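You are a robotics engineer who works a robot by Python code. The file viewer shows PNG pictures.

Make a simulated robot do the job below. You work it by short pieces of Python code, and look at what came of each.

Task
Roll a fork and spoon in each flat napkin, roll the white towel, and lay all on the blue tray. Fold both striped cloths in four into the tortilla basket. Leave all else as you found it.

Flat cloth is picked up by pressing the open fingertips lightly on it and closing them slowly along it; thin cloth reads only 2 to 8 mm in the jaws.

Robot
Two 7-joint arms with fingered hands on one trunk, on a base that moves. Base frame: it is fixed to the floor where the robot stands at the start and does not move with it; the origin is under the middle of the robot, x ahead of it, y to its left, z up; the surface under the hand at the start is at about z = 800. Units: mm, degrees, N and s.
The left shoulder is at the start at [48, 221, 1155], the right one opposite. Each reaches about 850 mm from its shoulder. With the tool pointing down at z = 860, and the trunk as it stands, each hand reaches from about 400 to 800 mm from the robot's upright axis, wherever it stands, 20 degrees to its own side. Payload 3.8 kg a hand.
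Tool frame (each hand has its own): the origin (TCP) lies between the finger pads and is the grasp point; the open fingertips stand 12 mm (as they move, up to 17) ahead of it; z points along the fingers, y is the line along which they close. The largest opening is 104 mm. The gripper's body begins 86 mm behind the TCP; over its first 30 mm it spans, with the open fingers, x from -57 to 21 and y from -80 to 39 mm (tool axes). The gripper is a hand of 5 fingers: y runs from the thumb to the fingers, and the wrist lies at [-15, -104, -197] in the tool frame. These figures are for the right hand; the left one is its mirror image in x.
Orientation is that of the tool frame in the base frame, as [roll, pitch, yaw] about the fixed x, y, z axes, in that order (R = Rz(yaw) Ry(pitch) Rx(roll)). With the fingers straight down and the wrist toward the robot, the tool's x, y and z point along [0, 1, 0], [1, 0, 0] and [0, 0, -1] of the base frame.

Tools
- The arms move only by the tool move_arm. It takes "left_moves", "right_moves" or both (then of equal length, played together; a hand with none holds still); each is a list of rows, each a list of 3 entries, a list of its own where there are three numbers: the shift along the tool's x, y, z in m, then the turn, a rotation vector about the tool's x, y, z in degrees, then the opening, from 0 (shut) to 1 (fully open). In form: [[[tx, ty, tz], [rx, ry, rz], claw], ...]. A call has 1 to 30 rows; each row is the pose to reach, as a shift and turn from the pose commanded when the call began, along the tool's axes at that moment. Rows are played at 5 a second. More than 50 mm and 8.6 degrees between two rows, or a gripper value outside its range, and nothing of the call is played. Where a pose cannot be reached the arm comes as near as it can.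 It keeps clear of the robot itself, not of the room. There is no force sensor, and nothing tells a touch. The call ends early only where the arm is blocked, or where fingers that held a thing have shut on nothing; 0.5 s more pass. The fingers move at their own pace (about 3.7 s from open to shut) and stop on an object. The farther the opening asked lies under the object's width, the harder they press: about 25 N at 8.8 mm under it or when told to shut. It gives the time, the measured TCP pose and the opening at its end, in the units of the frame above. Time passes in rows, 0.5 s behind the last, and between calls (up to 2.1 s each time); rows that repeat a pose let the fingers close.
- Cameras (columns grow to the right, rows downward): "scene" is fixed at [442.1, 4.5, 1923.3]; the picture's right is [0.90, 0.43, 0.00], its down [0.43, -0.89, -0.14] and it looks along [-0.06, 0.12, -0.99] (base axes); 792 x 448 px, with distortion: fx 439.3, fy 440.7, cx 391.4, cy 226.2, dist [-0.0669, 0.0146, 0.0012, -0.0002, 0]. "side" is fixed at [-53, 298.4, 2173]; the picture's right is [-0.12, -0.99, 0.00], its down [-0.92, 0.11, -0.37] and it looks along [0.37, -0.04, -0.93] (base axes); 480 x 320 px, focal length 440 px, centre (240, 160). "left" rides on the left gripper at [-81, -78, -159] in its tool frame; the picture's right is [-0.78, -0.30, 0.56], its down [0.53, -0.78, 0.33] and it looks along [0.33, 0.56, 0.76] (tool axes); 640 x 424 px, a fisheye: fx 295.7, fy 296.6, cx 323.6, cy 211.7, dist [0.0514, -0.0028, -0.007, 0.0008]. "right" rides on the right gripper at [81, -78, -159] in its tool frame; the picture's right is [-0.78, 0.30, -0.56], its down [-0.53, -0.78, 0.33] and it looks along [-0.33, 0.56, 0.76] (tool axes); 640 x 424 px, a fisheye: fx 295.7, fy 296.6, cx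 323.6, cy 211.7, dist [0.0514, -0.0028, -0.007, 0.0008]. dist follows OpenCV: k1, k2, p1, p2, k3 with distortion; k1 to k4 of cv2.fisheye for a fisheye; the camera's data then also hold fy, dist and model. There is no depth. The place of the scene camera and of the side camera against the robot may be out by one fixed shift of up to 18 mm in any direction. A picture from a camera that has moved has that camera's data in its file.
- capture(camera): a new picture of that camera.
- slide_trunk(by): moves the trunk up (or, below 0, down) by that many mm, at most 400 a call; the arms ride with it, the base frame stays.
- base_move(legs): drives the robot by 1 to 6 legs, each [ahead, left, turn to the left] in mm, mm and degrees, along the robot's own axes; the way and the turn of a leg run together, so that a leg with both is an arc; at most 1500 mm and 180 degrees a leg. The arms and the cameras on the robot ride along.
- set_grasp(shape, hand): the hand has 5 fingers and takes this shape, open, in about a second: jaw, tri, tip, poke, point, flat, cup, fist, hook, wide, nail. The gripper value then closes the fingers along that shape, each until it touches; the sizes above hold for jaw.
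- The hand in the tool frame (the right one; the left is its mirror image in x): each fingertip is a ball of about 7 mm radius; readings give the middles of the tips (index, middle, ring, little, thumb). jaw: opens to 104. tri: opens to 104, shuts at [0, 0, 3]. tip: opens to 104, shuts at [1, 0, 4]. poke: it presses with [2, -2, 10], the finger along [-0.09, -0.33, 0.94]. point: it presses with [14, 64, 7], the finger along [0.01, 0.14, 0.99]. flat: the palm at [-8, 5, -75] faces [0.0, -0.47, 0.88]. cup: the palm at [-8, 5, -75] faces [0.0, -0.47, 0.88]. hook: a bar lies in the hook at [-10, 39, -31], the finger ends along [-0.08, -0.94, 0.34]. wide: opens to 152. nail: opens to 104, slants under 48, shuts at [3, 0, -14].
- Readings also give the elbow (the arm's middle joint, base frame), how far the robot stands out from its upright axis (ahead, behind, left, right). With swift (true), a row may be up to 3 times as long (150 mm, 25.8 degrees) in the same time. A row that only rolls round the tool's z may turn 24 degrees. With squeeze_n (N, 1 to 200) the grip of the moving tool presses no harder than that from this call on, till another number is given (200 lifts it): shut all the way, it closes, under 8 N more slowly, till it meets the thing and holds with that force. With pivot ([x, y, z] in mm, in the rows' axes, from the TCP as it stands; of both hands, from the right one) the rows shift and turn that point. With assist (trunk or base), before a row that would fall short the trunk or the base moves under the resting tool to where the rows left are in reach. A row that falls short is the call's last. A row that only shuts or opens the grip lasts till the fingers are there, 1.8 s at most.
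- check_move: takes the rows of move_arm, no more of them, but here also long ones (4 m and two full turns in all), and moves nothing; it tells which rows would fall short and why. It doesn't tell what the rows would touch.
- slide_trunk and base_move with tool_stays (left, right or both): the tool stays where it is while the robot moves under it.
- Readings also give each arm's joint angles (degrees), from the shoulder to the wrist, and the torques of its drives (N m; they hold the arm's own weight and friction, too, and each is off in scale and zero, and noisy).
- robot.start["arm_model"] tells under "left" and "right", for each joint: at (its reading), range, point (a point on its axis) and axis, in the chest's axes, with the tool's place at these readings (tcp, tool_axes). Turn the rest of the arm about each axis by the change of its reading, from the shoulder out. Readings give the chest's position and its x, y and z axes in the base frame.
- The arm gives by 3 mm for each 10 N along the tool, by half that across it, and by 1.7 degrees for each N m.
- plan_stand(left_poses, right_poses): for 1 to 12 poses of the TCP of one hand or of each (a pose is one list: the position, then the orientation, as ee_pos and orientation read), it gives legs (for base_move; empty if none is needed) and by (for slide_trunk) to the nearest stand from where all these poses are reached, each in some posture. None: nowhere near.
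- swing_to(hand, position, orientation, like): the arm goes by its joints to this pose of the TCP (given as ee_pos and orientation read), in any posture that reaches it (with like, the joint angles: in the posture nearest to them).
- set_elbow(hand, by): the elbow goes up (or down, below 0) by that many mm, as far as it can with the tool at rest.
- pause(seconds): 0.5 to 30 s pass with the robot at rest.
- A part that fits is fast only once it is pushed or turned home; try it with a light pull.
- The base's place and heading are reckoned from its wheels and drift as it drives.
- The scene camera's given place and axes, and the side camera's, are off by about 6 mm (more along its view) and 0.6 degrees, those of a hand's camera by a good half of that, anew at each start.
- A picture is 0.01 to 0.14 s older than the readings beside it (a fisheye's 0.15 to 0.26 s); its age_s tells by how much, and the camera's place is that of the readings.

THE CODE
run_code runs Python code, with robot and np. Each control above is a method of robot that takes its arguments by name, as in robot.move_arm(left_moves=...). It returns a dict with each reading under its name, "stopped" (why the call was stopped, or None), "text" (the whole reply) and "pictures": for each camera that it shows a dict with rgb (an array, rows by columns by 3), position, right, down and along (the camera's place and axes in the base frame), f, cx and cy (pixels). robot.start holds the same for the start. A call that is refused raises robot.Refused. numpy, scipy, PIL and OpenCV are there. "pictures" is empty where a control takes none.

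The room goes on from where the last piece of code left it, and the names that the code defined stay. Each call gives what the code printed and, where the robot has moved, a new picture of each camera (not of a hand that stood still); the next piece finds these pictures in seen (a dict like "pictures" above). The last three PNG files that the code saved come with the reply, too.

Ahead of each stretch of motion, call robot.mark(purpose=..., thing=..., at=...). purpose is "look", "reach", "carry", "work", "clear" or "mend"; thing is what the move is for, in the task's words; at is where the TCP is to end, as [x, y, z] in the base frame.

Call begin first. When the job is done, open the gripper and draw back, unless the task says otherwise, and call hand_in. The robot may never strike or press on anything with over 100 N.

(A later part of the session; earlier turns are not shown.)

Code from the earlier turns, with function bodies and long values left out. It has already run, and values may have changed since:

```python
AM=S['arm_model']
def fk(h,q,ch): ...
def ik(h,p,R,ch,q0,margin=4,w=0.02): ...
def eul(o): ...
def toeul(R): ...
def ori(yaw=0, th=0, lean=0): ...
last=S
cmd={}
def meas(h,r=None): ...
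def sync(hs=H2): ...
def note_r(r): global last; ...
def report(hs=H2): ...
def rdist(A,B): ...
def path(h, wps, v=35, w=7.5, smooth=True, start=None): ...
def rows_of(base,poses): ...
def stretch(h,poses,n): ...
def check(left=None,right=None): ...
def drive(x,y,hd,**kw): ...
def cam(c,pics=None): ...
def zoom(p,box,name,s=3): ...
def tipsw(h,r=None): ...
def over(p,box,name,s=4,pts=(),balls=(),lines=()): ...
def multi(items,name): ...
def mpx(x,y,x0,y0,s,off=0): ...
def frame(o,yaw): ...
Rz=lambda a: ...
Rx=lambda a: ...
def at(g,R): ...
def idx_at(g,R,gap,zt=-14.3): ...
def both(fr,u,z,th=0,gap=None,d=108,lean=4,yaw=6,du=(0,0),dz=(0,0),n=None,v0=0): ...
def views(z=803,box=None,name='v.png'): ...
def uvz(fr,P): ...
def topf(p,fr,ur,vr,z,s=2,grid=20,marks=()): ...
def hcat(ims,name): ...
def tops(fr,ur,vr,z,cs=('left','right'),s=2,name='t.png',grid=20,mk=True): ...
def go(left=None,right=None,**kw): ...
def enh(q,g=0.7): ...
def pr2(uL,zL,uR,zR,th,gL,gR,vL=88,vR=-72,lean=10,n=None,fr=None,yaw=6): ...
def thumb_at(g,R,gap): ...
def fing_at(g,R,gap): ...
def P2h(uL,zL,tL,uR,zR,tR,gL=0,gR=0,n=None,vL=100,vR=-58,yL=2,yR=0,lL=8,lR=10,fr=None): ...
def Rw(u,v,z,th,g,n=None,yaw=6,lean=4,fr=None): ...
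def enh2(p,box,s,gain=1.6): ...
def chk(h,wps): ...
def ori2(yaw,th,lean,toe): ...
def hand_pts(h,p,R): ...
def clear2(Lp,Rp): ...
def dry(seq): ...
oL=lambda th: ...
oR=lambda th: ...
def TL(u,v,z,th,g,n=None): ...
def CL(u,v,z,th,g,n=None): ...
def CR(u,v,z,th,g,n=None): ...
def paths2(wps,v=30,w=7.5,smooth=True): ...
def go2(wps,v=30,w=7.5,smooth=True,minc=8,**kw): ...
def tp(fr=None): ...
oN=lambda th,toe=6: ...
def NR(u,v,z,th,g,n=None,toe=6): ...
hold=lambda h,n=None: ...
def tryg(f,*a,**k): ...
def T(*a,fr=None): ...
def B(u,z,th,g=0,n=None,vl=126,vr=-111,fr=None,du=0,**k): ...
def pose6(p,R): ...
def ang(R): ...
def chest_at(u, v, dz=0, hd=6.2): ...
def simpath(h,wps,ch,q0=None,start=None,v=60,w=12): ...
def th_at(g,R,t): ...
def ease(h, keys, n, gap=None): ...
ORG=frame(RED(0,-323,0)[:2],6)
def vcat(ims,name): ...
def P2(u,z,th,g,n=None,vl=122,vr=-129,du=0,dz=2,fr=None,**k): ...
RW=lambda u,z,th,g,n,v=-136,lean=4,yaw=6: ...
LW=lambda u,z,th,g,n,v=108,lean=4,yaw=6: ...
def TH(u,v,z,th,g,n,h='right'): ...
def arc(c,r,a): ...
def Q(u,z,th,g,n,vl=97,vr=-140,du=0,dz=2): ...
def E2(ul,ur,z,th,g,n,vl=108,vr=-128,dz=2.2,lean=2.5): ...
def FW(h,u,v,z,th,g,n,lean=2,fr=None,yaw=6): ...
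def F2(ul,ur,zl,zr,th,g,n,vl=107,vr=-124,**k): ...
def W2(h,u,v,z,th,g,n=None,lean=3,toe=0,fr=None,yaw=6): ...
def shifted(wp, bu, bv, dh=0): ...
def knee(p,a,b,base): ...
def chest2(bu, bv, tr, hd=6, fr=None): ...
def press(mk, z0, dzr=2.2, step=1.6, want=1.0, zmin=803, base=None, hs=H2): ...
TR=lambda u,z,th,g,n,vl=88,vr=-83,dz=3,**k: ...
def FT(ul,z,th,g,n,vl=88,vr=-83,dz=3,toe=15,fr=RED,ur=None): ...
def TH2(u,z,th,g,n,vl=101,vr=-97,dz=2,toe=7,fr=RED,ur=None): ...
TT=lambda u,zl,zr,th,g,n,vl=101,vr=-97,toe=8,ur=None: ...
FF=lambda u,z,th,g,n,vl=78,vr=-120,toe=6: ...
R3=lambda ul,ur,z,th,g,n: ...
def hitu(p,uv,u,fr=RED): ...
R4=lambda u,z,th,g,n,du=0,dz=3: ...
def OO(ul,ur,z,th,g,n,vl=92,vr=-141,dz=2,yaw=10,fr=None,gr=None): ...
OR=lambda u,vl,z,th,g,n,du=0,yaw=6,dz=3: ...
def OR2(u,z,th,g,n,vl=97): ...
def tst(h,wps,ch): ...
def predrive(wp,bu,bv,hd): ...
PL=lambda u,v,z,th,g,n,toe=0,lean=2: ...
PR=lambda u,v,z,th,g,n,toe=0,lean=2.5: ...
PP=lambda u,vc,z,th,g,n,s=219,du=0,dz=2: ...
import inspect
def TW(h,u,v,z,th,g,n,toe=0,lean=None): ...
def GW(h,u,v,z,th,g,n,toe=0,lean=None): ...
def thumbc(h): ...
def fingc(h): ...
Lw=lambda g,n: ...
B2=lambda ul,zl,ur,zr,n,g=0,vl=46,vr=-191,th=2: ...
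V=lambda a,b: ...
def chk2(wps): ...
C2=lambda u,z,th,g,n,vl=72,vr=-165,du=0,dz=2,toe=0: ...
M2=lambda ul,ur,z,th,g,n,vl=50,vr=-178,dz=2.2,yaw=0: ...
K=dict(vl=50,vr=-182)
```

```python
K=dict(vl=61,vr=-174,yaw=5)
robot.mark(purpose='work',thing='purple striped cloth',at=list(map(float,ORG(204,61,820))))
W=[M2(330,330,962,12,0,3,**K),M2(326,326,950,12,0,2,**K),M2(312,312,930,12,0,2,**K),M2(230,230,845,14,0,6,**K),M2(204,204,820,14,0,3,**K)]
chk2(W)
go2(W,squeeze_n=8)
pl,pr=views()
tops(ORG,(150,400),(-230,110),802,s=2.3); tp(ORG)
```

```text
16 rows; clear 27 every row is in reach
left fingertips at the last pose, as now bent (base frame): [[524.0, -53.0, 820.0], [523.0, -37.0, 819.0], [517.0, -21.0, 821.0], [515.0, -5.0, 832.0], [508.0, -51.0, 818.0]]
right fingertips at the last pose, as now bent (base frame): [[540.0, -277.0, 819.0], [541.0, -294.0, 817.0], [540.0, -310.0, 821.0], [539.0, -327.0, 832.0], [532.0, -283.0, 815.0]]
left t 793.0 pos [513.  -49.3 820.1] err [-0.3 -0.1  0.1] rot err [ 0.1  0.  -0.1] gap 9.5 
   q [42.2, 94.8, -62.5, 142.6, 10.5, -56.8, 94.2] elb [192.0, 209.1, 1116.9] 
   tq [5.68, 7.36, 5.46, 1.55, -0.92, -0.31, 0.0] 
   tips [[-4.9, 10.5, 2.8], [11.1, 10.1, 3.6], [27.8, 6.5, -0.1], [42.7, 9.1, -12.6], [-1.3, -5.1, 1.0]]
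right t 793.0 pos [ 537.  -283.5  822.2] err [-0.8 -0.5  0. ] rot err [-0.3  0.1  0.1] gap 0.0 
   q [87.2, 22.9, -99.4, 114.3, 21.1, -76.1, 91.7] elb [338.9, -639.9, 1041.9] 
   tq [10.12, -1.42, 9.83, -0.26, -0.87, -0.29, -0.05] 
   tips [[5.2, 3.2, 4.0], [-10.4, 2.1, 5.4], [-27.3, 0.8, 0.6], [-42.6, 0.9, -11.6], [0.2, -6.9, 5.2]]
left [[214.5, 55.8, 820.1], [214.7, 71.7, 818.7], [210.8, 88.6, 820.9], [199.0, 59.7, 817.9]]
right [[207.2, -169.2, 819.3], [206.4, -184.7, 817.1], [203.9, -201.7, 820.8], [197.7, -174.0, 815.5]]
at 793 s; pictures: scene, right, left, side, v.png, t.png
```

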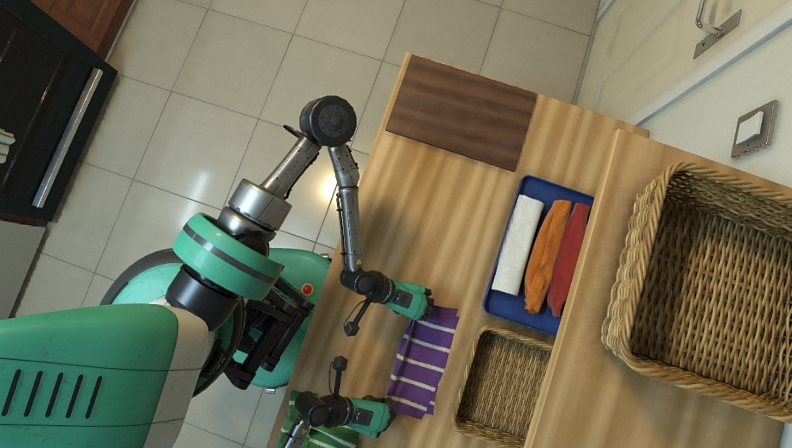

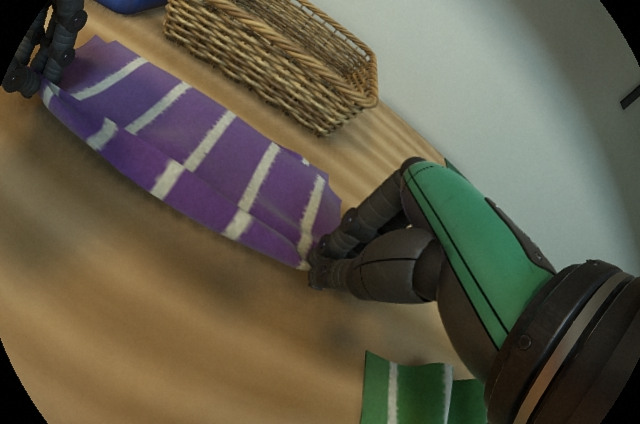

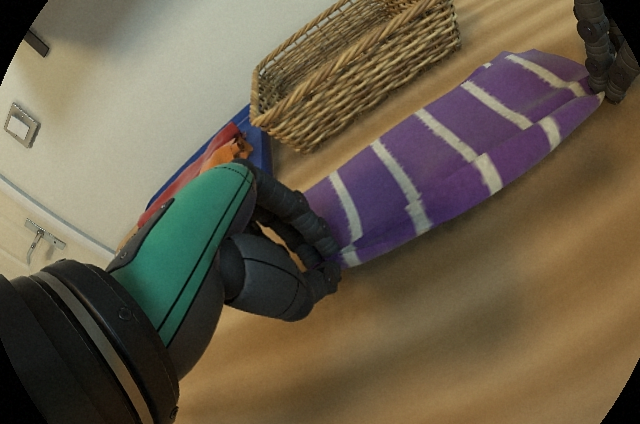

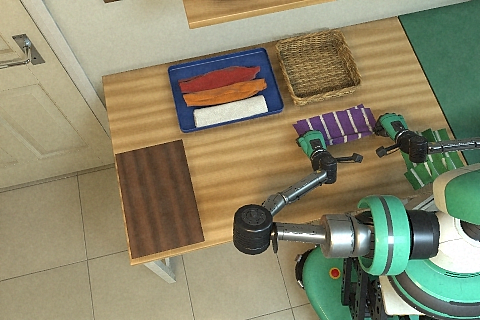

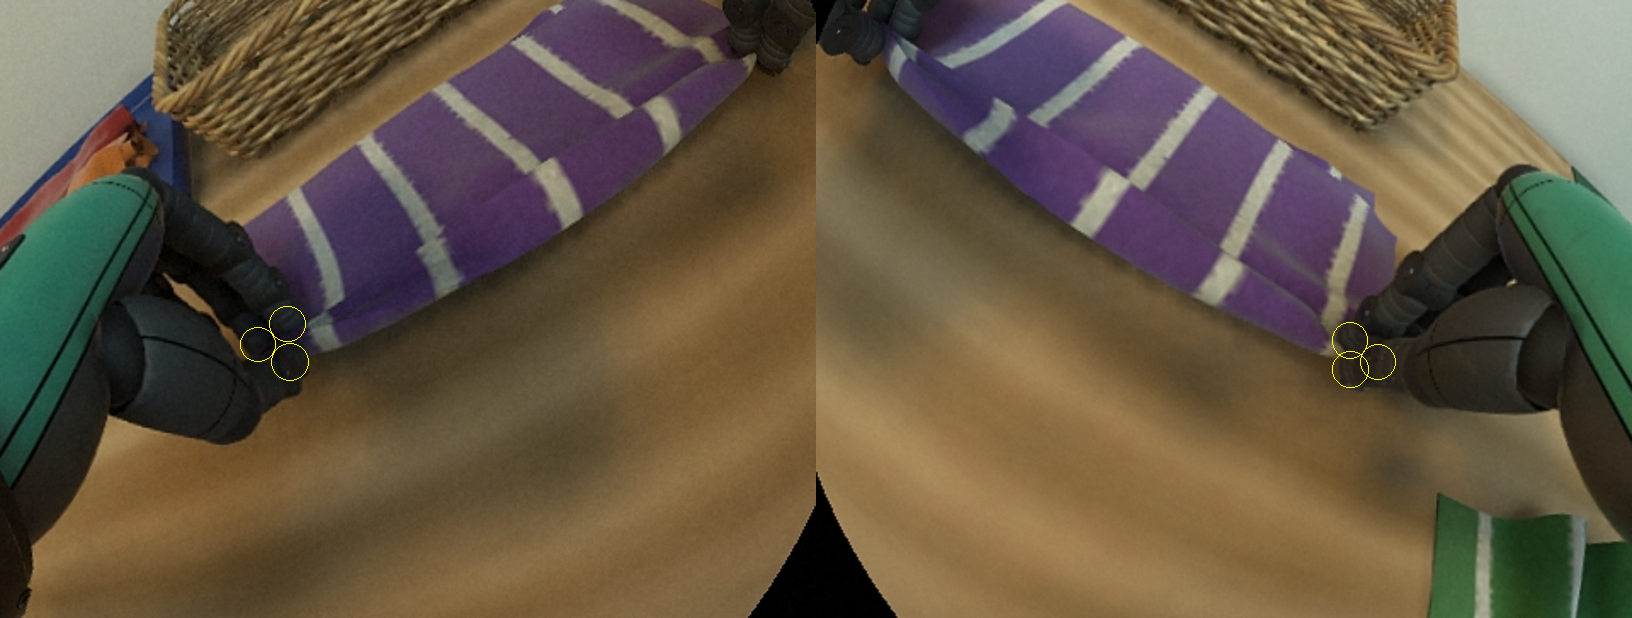

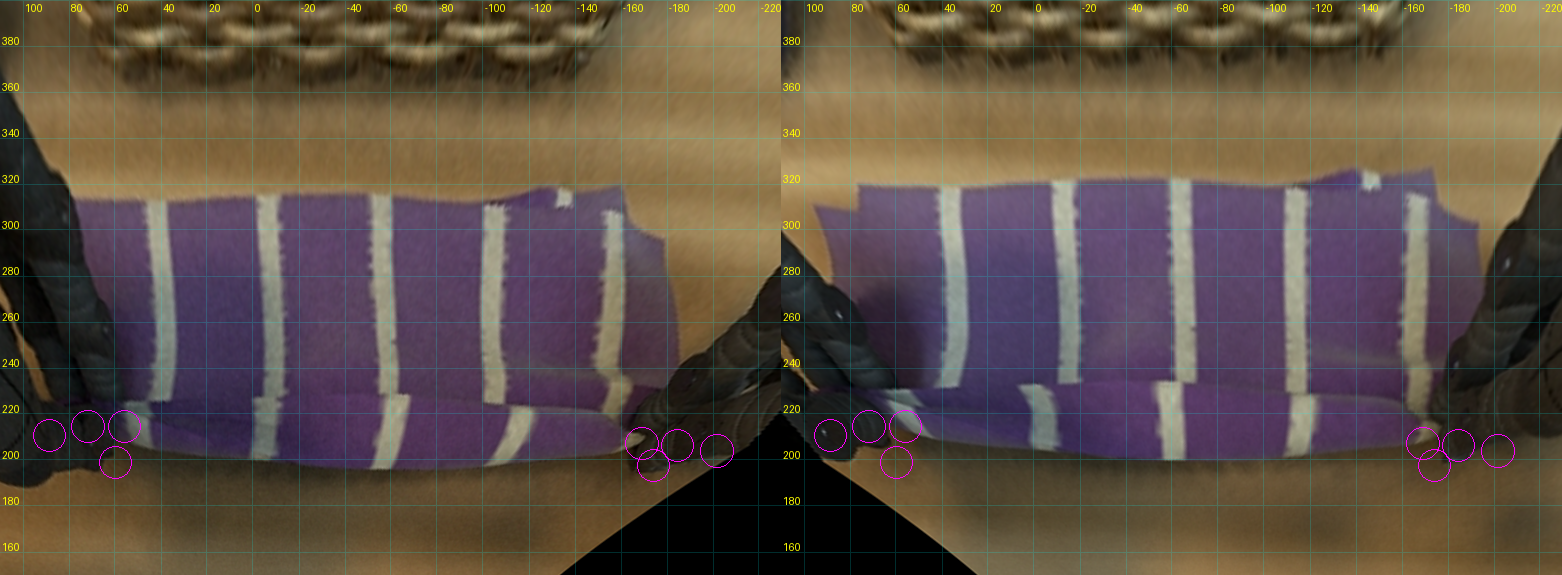

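```python
K=dict(vl=61,vr=-174,yaw=5)
robot.mark(purpose='clear',thing='purple striped cloth',at=list(map(float,ORG(190,61,850))))
W=[M2(194,194,816,5,0,2,**K),M2(186,186,817,1,24,5,**K),M2(190,188,845,-2,30,3,**K)]
chk2(W)
go2(W,squeeze_n=8)
pl,pr=views()
tops(ORG,(150,400),(-230,110),802,s=2.3); tp(ORG)
```

```text
10 rows; clear 29 every row is in reach
left fingertips at the last pose, as now bent (base frame): [[510.0, -55.0, 842.0], [509.0, -39.0, 841.0], [503.0, -22.0, 844.0], [504.0, -7.0, 855.0], [494.0, -52.0, 844.0]]
right fingertips at the last pose, as now bent (base frame): [[523.0, -278.0, 843.0], [524.0, -295.0, 841.0], [524.0, -312.0, 846.0], [526.0, -328.0, 857.0], [514.0, -285.0, 842.0]]
left t 795.4 pos [498.6 -50.7 845.7] err [-0.7  0.   0.7] rot err [-0.   0.1  0. ] gap 31.9 
   q [48.2, 94.3, -53.1, 139.8, 47.0, -61.6, 73.2] elb [193.8, 208.8, 1121.9] 
   tq [7.1, 7.29, 6.58, 0.5, -0.59, 0.23, -0.06] 
   tips [[-6.0, 22.7, 2.7], [10.5, 22.0, 4.1], [28.6, 22.5, -0.5], [43.2, 25.0, -11.9], [0.5, -22.9, 2.7]]
right t 795.4 pos [ 521.8 -285.   847.2] err [-0.1 -0.4  0. ] rot err [-0.1 -0.   0.1] gap 29.6 
   q [90.6, 21.9, -91.6, 110.2, 45.7, -78.5, 80.7] elb [345.9, -635.9, 1063.0] 
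   tq [10.56, -1.5, 10.72, -0.51, -0.71, -0.19, -0.02] 
   tips [[5.4, 21.9, 4.6], [-11.5, 22.1, 4.5], [-26.9, 21.5, 0.0], [-42.6, 23.5, -12.1], [0.2, -23.4, 2.5]]
left [[211.7, 54.6, 842.4], [211.3, 71.1, 840.4], [212.2, 89.3, 844.4], [166.3, 61.9, 843.8]]
right [[209.7, -169.1, 842.1], [209.6, -186.0, 841.5], [208.9, -201.6, 845.3], [164.4, -173.7, 845.5]]
at 795 s; pictures: scene, right, left, side, v.png, t.png
```

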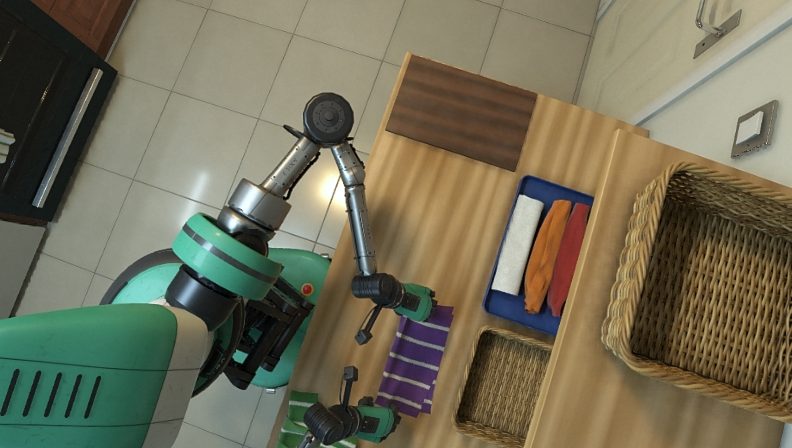

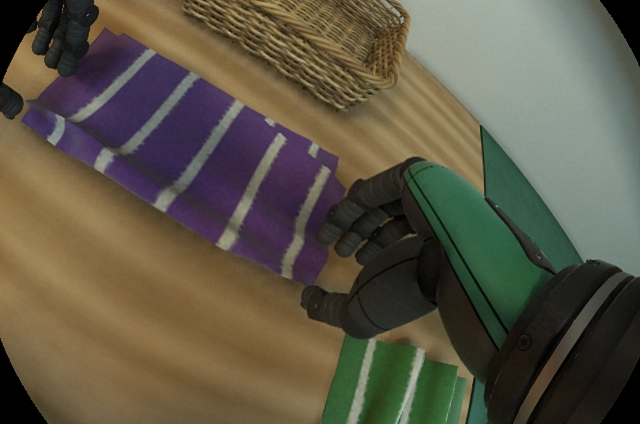

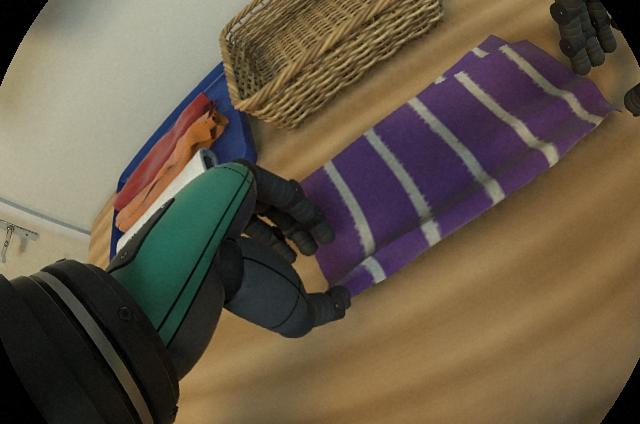

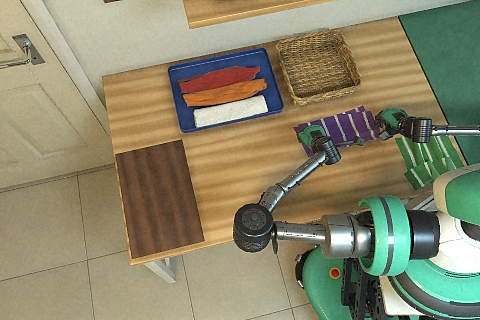

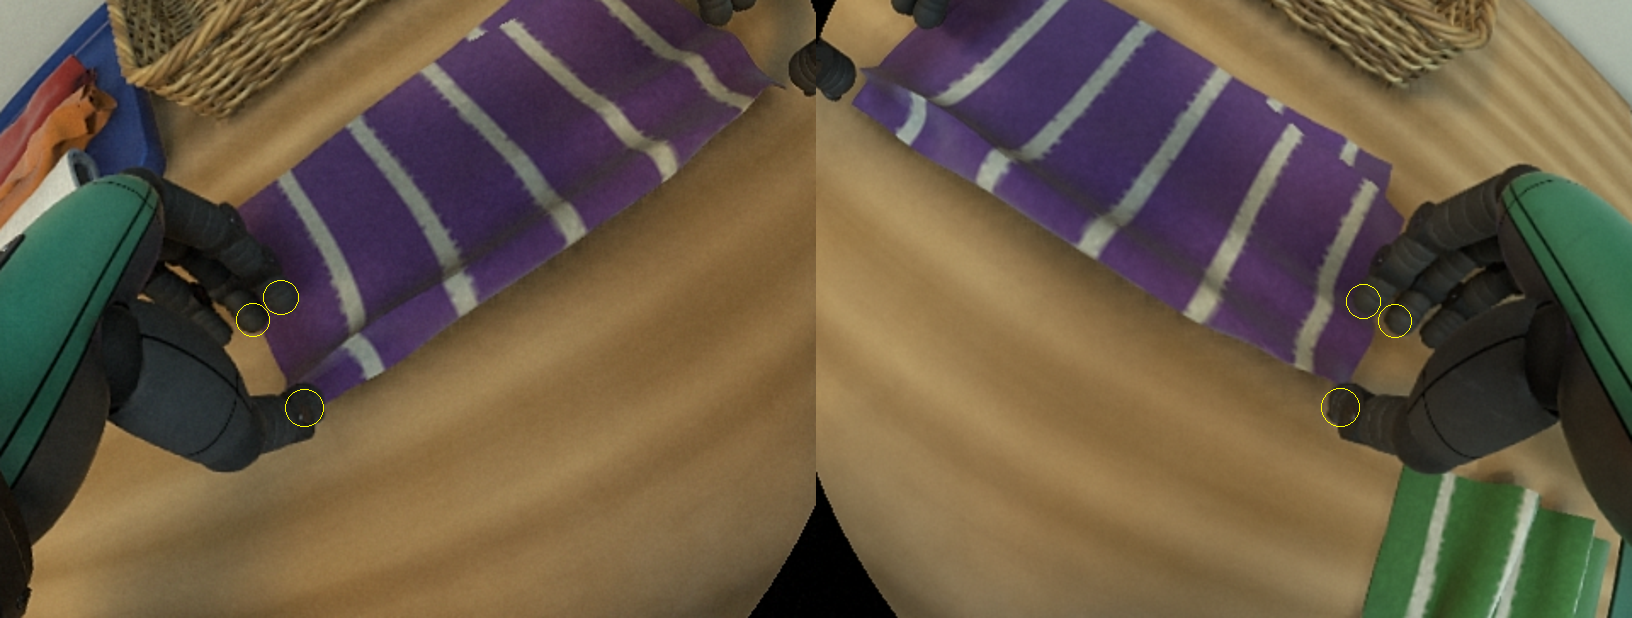

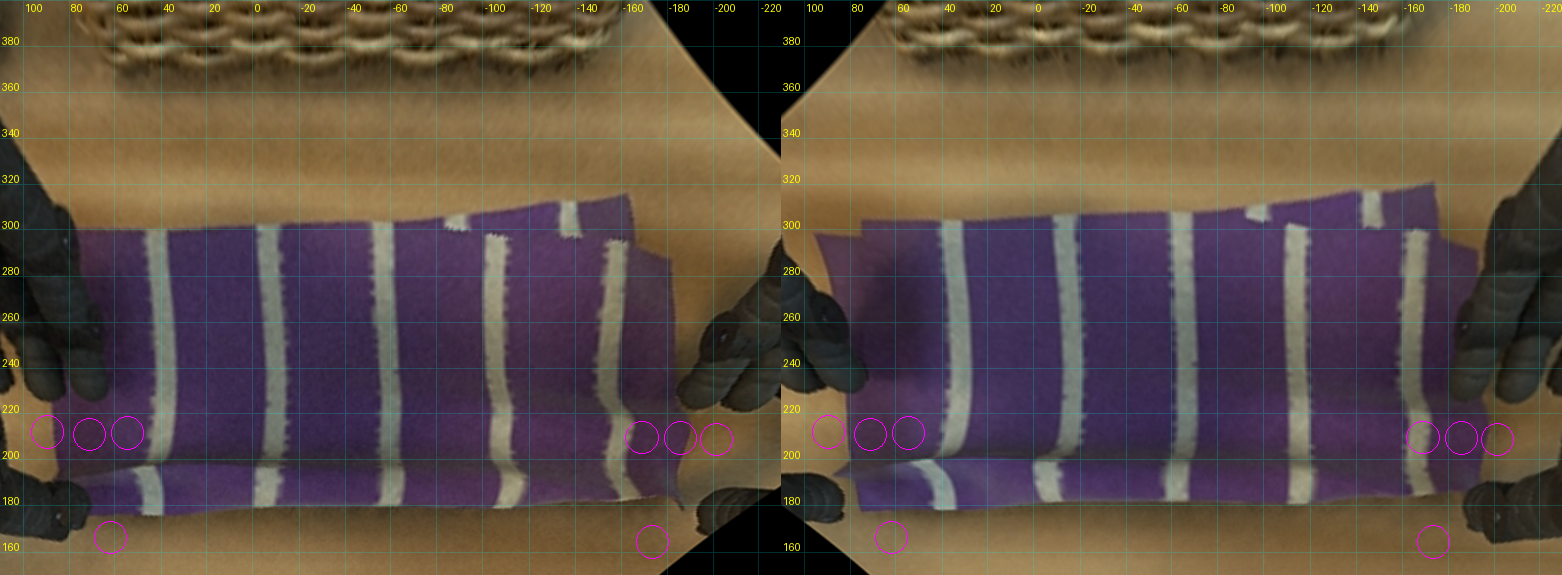

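```python
robot.mark(purpose='work',thing='purple striped cloth',at=list(map(float,ORG(318,-181,813))))
Rw=[TW('right',262,-185,832,8,16,3),TW('right',279,-187,815,10,16,2),TW('right',280,-187,807.6,10,16,2),TW('right',308,-180,807.6,10,16,6),TW('right',308,-180,811,10,16,1),TW('right',306,-184,835,10,16,2)]
A=path('right',Rw,v=30); print(min(clear2(cmd['left'],b) for b in A))
go(None,A)
pl,pr=views()
tops(ORG,(150,400),(-230,110),802,s=2.3); tp(ORG)
```

```text
38.64480263277896
right t 799.1 pos [ 653.1 -281.6  839.8] err [-1.4 -0.5 -0.8] rot err [-0.1  0.   0.1] gap 15.6 
   q [89.5, 14.8, -92.8, 87.2, 35.4, -62.6, 74.6] elb [357.1, -600.9, 1055.0] 
   tq [12.78, -1.55, 10.77, -0.67, -0.75, -0.11, -0.03] 
   tips [[5.5, 15.0, 3.8], [-10.8, 15.5, 3.9], [-26.8, 16.6, -0.2], [-43.1, 18.1, -12.0], [-0.4, -15.9, 3.8]]
left [[211.7, 54.2, 842.0], [211.2, 70.7, 840.0], [212.2, 88.9, 844.0], [166.2, 61.5, 843.4]]
right [[334.3, -179.3, 838.9], [334.6, -195.6, 838.2], [334.9, -211.7, 841.8], [303.8, -184.7, 833.3]]
at 799 s; pictures: scene, right, side, v.png, t.png
```

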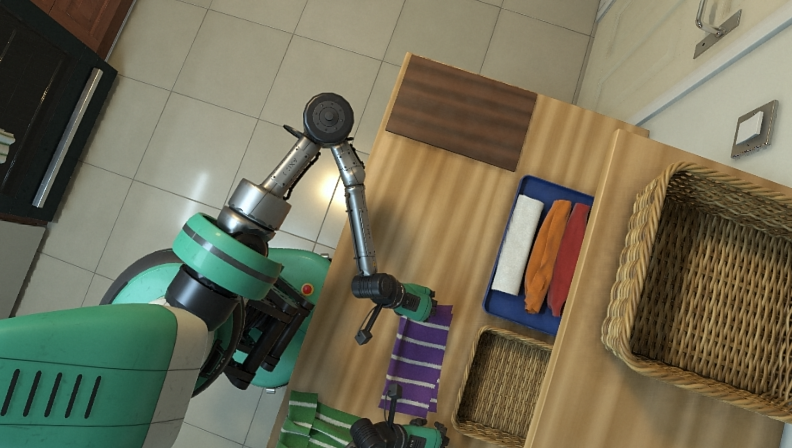

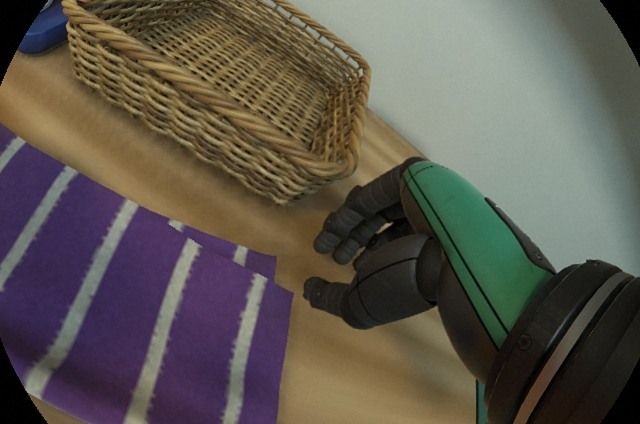

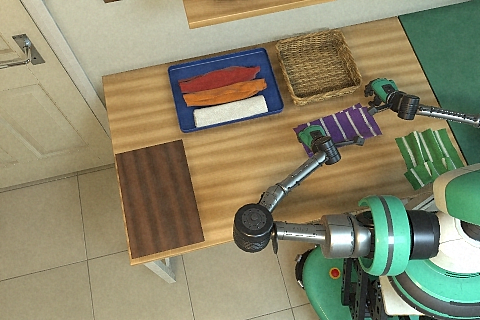

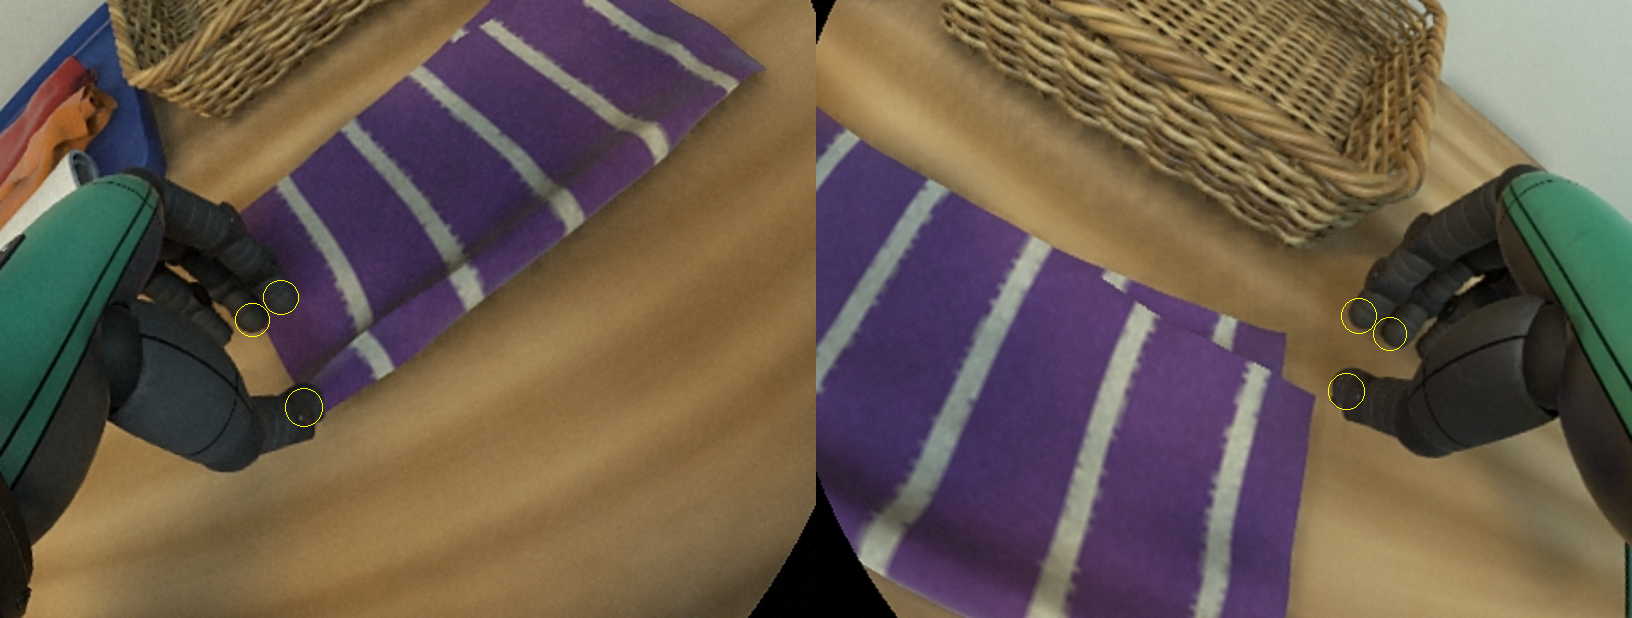

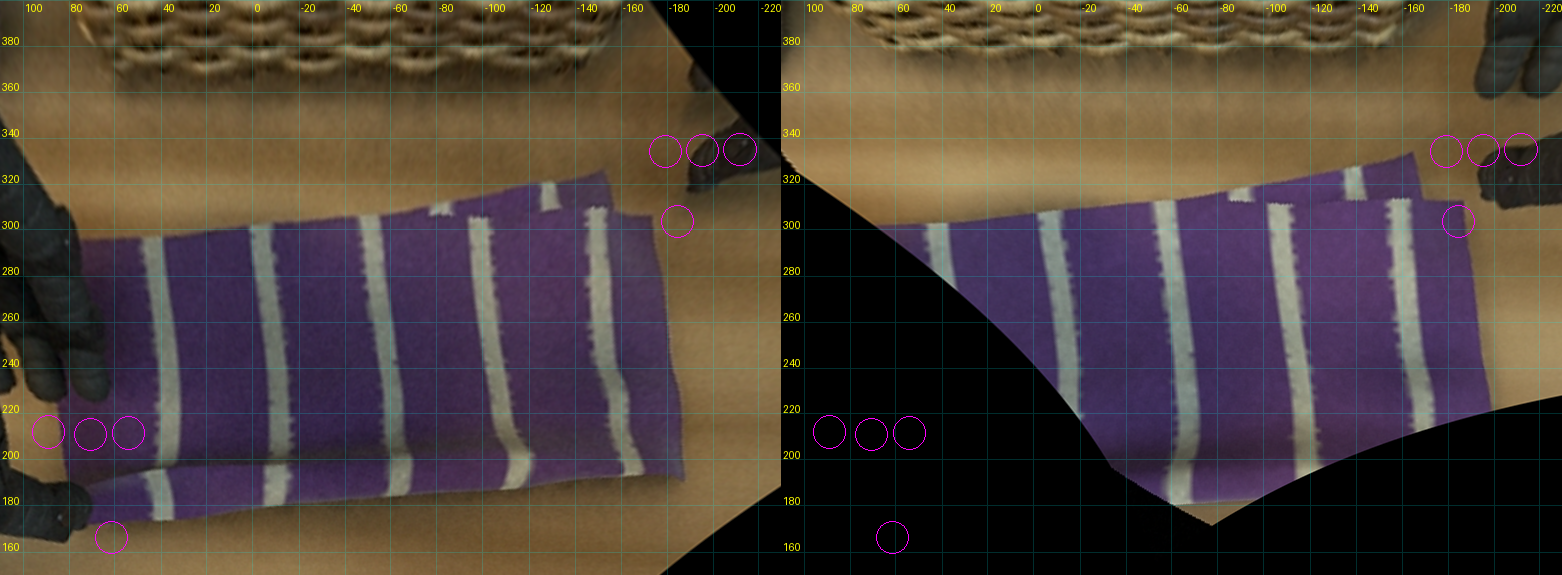

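```python
BL=lambda u,v,z,th,g,n,yaw=-78,lean=2: W2('left',u,v,z,th,g,n,lean=lean,yaw=yaw)
robot.mark(purpose='reach',thing='purple striped cloth',at=list(map(float,ORG(241,-45,830))))
W=[[BL(205,40,858,0,38,4,yaw=-20),PR(255,-290,880,4,30,4)],[BL(241,-45,832,1.5,45,8),PR(160,-395,900,0,45,8)]]
chk2(W)
go2(W,squeeze_n=4)
pl,pr=views()
tops(ORG,(150,400),(-230,110),802,s=2.3,cs=('left',)); tp(ORG)
```

```text
13 rows; clear 101 every row is in reach
left fingertips at the last pose, as now bent (base frame): [[559.0, -173.0, 830.0], [576.0, -170.0, 828.0], [593.0, -167.0, 832.0], [608.0, -166.0, 843.0], [556.0, -128.0, 828.0]]
right fingertips at the last pose, as now bent (base frame): [[531.0, -500.0, 896.0], [533.0, -517.0, 896.0], [535.0, -533.0, 899.0], [539.0, -549.0, 910.0], [501.0, -509.0, 896.0]]
left t 802.3 pos [ 560.3 -150.7  832.1] err [-0.8  0.1  0.1] rot err [-0.1 -0.  -0. ] gap 44.5 
   q [56.6, 64.2, -51.4, 104.2, 98.9, -63.2, -42.2] elb [293.1, 155.1, 1021.8] 
   tq [11.43, 5.86, 7.82, 1.96, 0.44, 0.54, 0.03] 
   tips [[-6.1, 28.0, 4.4], [10.3, 28.8, 4.2], [28.2, 29.7, -0.7], [42.8, 31.6, -12.2], [0.3, -29.7, 2.3]]
right t 802.3 pos [ 517.  -507.5  899.9] err [-0.2 -0.2 -0.1] rot err [-0.2 -0.3 -0. ] gap 45.2 
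   q [96.5, 64.9, -88.6, 126.5, 58.5, -64.4, 56.6] elb [197.0, -787.1, 1102.1] 
   tq [8.29, -0.08, 10.37, -1.14, -0.58, -0.01, -0.01] 
   tips [[5.4, 29.8, 3.2], [-10.8, 29.4, 3.8], [-28.3, 29.8, 0.4], [-42.5, 31.9, -11.7], [-1.4, -29.3, 1.9]]
left [[236.9, -73.4, 828.7], [253.3, -72.5, 828.3], [271.3, -71.4, 832.6], [237.3, -15.3, 829.0]]
right [[189.7, -390.1, 897.1], [189.0, -406.3, 895.8], [189.1, -423.9, 898.5], [130.5, -395.9, 897.8]]
at 802 s; pictures: scene, right, left, side, v.png, t.png
```

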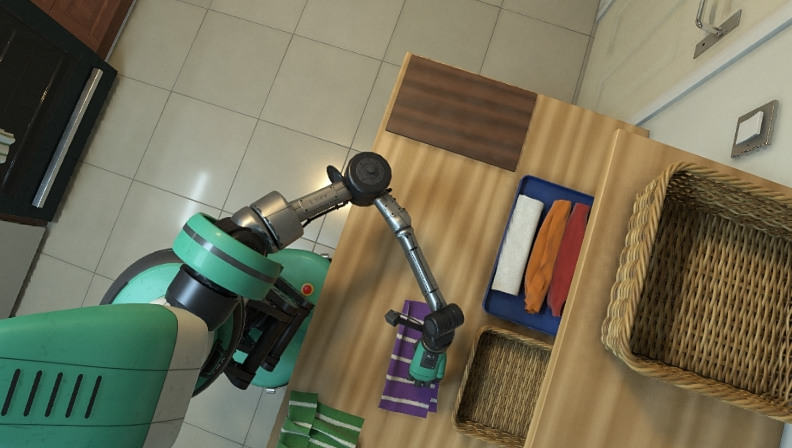

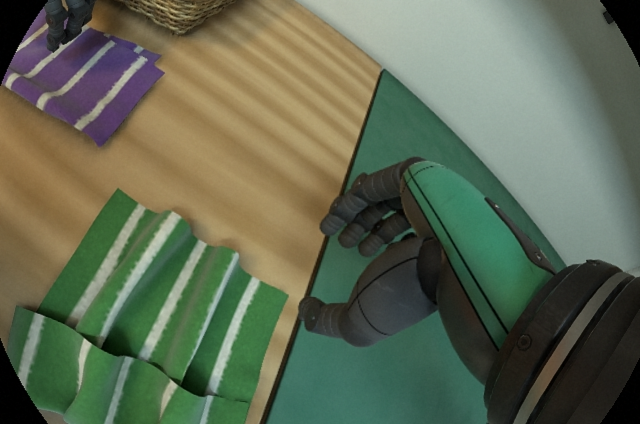

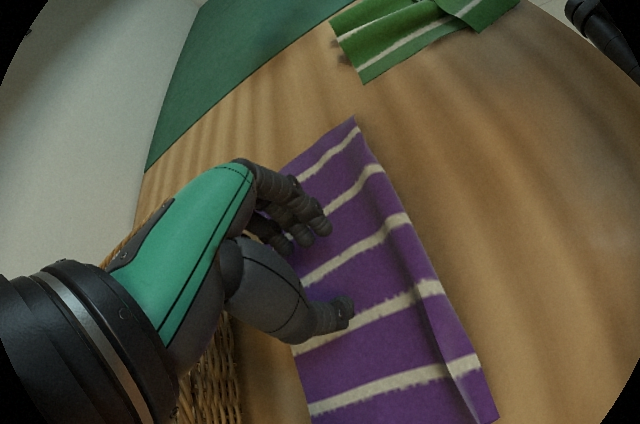

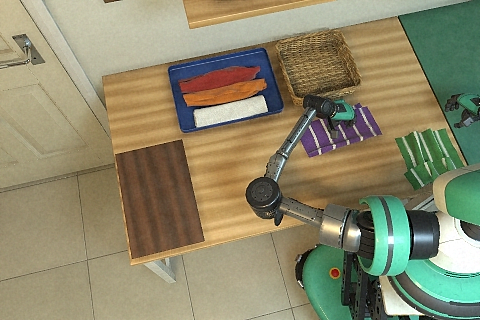

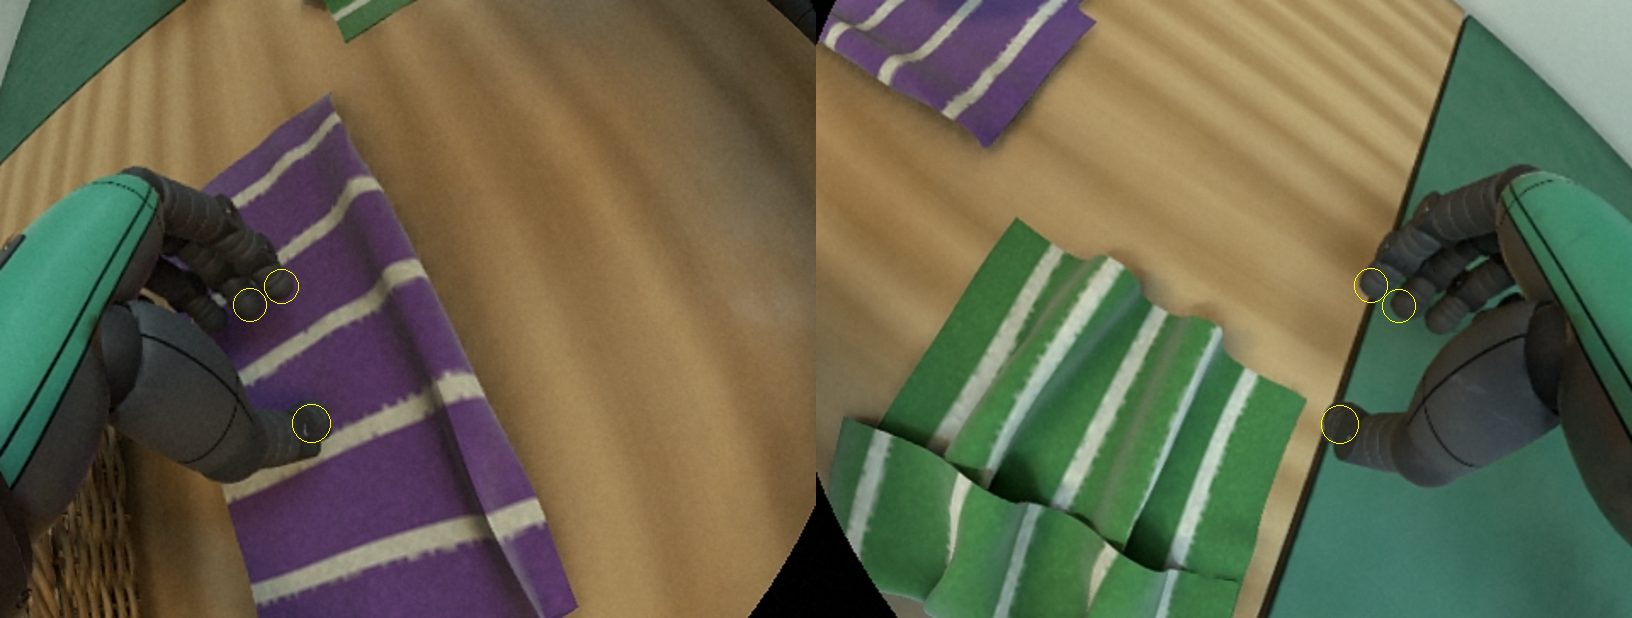

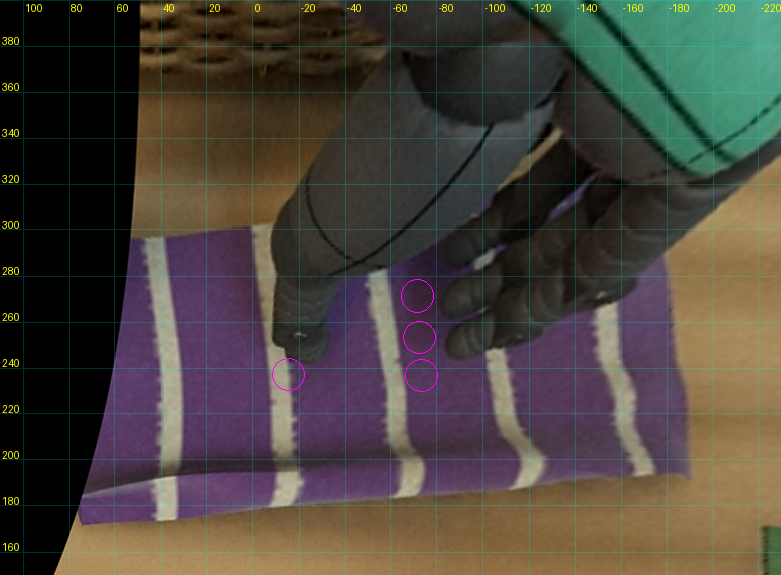

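```python
robot.mark(purpose='work',thing='purple striped cloth',at=list(map(float,ORG(240,-45,810))))
go(path('left',[BL(240,-45,815,1.5,45,3)]),None,quiet=True)
zl,_=press(lambda zl,zr,n:[BL(240,-45,zl,1.5,45,min(n,1)),None],811.2,step=1.4,want=1.3,hs=('left',))
print(zl)
go(path('left',[BL(240,-45,zl,1.5,0,8)]),None,squeeze_n=5,quiet=True); report(('left',))
go(path('left',[BL(240,-45,zl,1.5,0,3),BL(240,-45,zl+4,1.5,0,1),BL(240,-45,850,1.5,0,4)]),None,squeeze_n=10)
pl,pr=views()
hcat([enh2(pl,(250,100,520,424),2.6),enh2(pr,(0,0,200,170),4.9)],'e.png')
```

```text
811.2 813.4 {'left': np.float64(0.4)} [11.86]
809.8 813.4 {'left': np.float64(1.1)} [11.07]
809.2 813.4 {'left': np.float64(1.7)} [10.77]
809.1999999999999
left t 807.1 pos [ 559.3 -151.2  809.9] err [-0.9 -0.3  0.7] rot err [-0.1 -0.   0.1] gap 22.4 
   q [54.5, 63.6, -52.1, 103.2, 97.9, -60.9, -43.7] elb [291.1, 154.0, 1015.9] 
   tq [11.05, 5.67, 7.05, 1.57, 0.36, 0.26, -0.03] 
   tips [[-6.4, 18.7, 3.9], [10.8, 18.3, 2.6], [28.0, 14.8, -0.2], [42.5, 16.4, -12.2], [-0.9, -14.1, 1.7]]
left t 809.2 pos [ 559.1 -150.7  850.6] err [-1.1  0.2  0.6] rot err [-0.1 -0.   0.1] gap 9.1 
   q [57.5, 64.8, -49.7, 105.4, 99.4, -65.1, -40.6] elb [293.1, 156.9, 1026.2] 
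   tq [11.72, 4.84, 7.87, 1.36, 0.5, 0.43, -0.06] 
   tips [[-5.6, 11.9, 3.2], [10.9, 9.8, 2.1], [27.9, 8.2, -0.4], [41.1, 10.0, -11.7], [-1.0, -3.0, 0.1]]
at 809 s; pictures: scene, left, side, v.png, e.png
```

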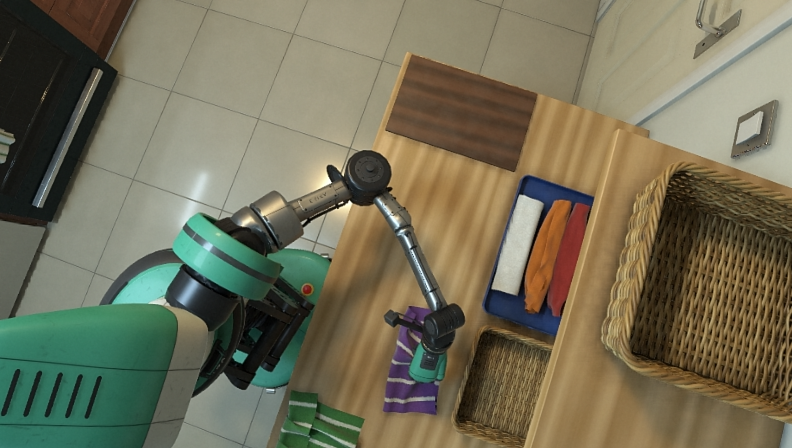

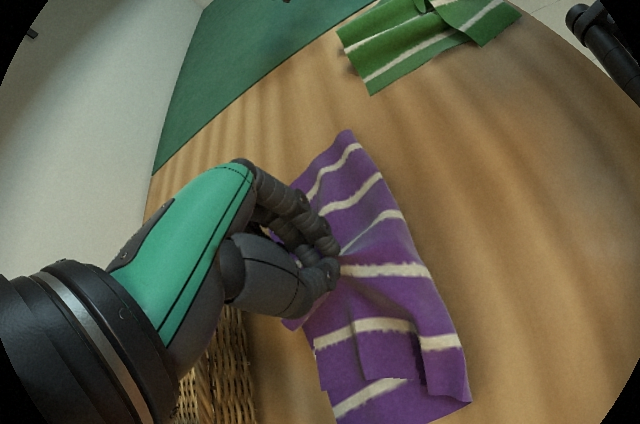

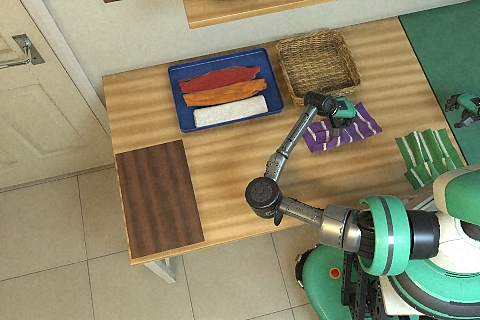

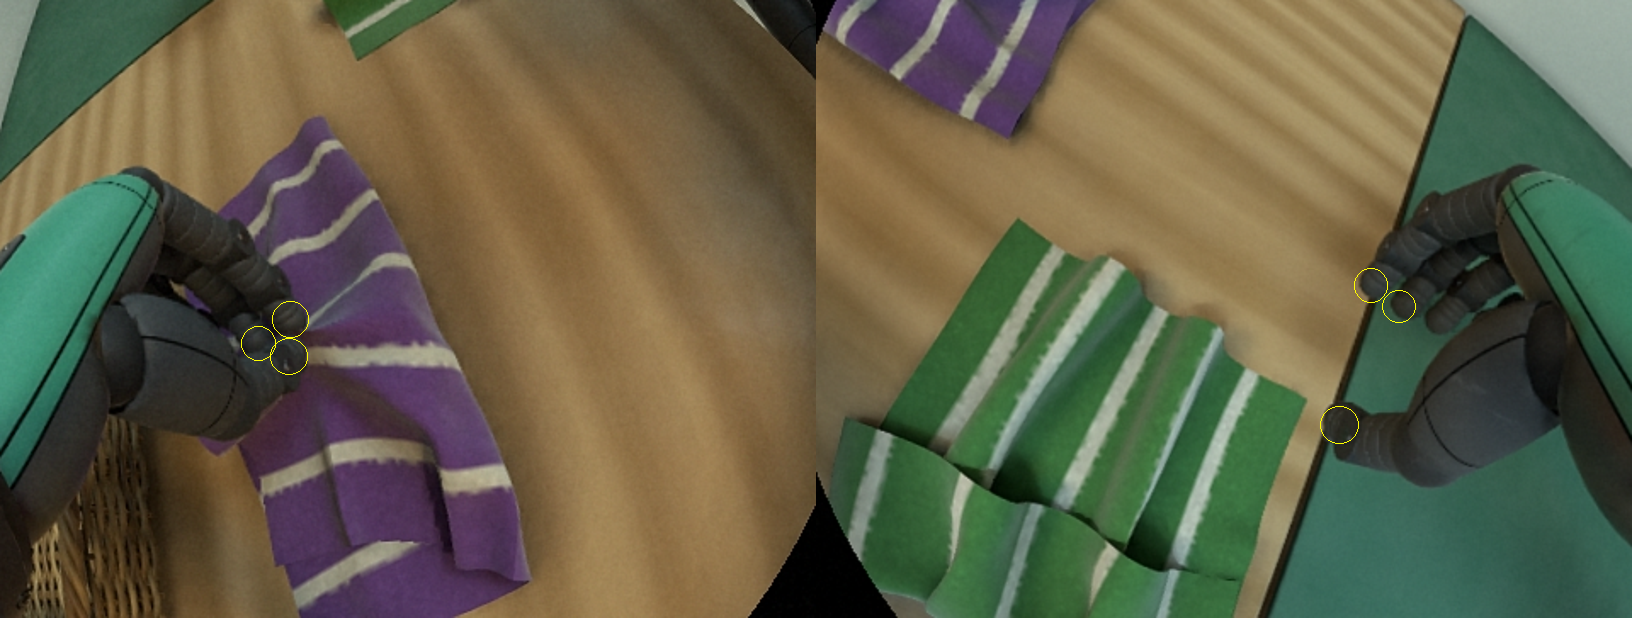

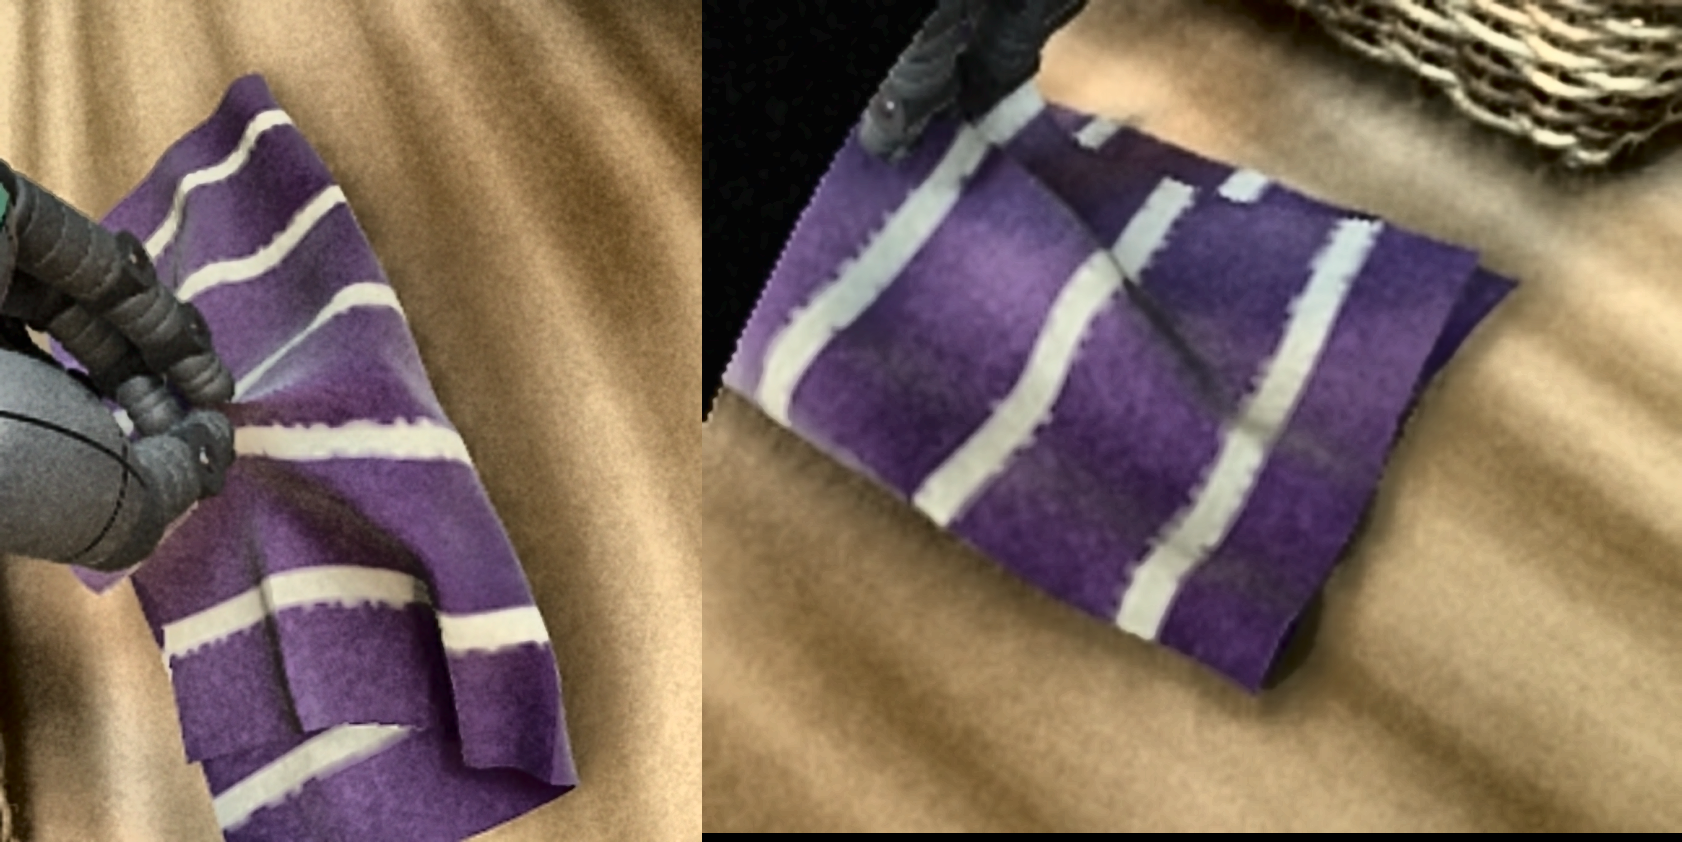

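```python
robot.mark(purpose='mend',thing='purple striped cloth',at=list(map(float,ORG(240,-45,809.5))))
go(path('left',[BL(240,-45,814,1.5,0,3),BL(240,-45,809.3,1.5,0,1),BL(240,-45,809.3,1.5,62,12),BL(240,-45,809.3,1.5,62,1),BL(240,-45,815,1.5,64,1),BL(225,-48,832,1.5,68,2)]),None,squeeze_n=5)
pl,pr=views()
ps=cam('side')
hcat([topf(pl,ORG,(150,400),(-230,110),802,2.3,20,uvz(ORG,tipsw('left')[[0,1,2,4]])),topf(ps,ORG,(150,400),(-230,110),802,2.3,20)],'t.png'); tp(ORG)
```

```text
left t 814.2 pos [ 544.7 -155.2  832.6] err [-0.8  0.2  0.6] rot err [-0.1 -0.1  0.1] gap 65.4 
   q [55.5, 66.3, -51.7, 108.1, 98.4, -61.3, -40.1] elb [285.0, 162.2, 1027.1] 
   tq [11.04, 5.68, 7.89, 1.33, 0.53, 0.43, -0.05] 
   tips [[-6.6, 41.0, 4.3], [11.3, 40.8, 4.3], [28.5, 42.0, 0.5], [42.1, 39.6, -11.5], [0.1, -41.7, 3.2]]
left [[221.8, -89.2, 829.7], [239.6, -87.2, 829.1], [256.9, -86.5, 832.3], [219.8, -6.3, 828.2]]
right [[189.5, -390.3, 897.3], [188.8, -406.5, 896.0], [188.9, -424.1, 898.7], [130.3, -396.1, 898.0]]
at 814 s; pictures: scene, left, side, v.png, t.png
```

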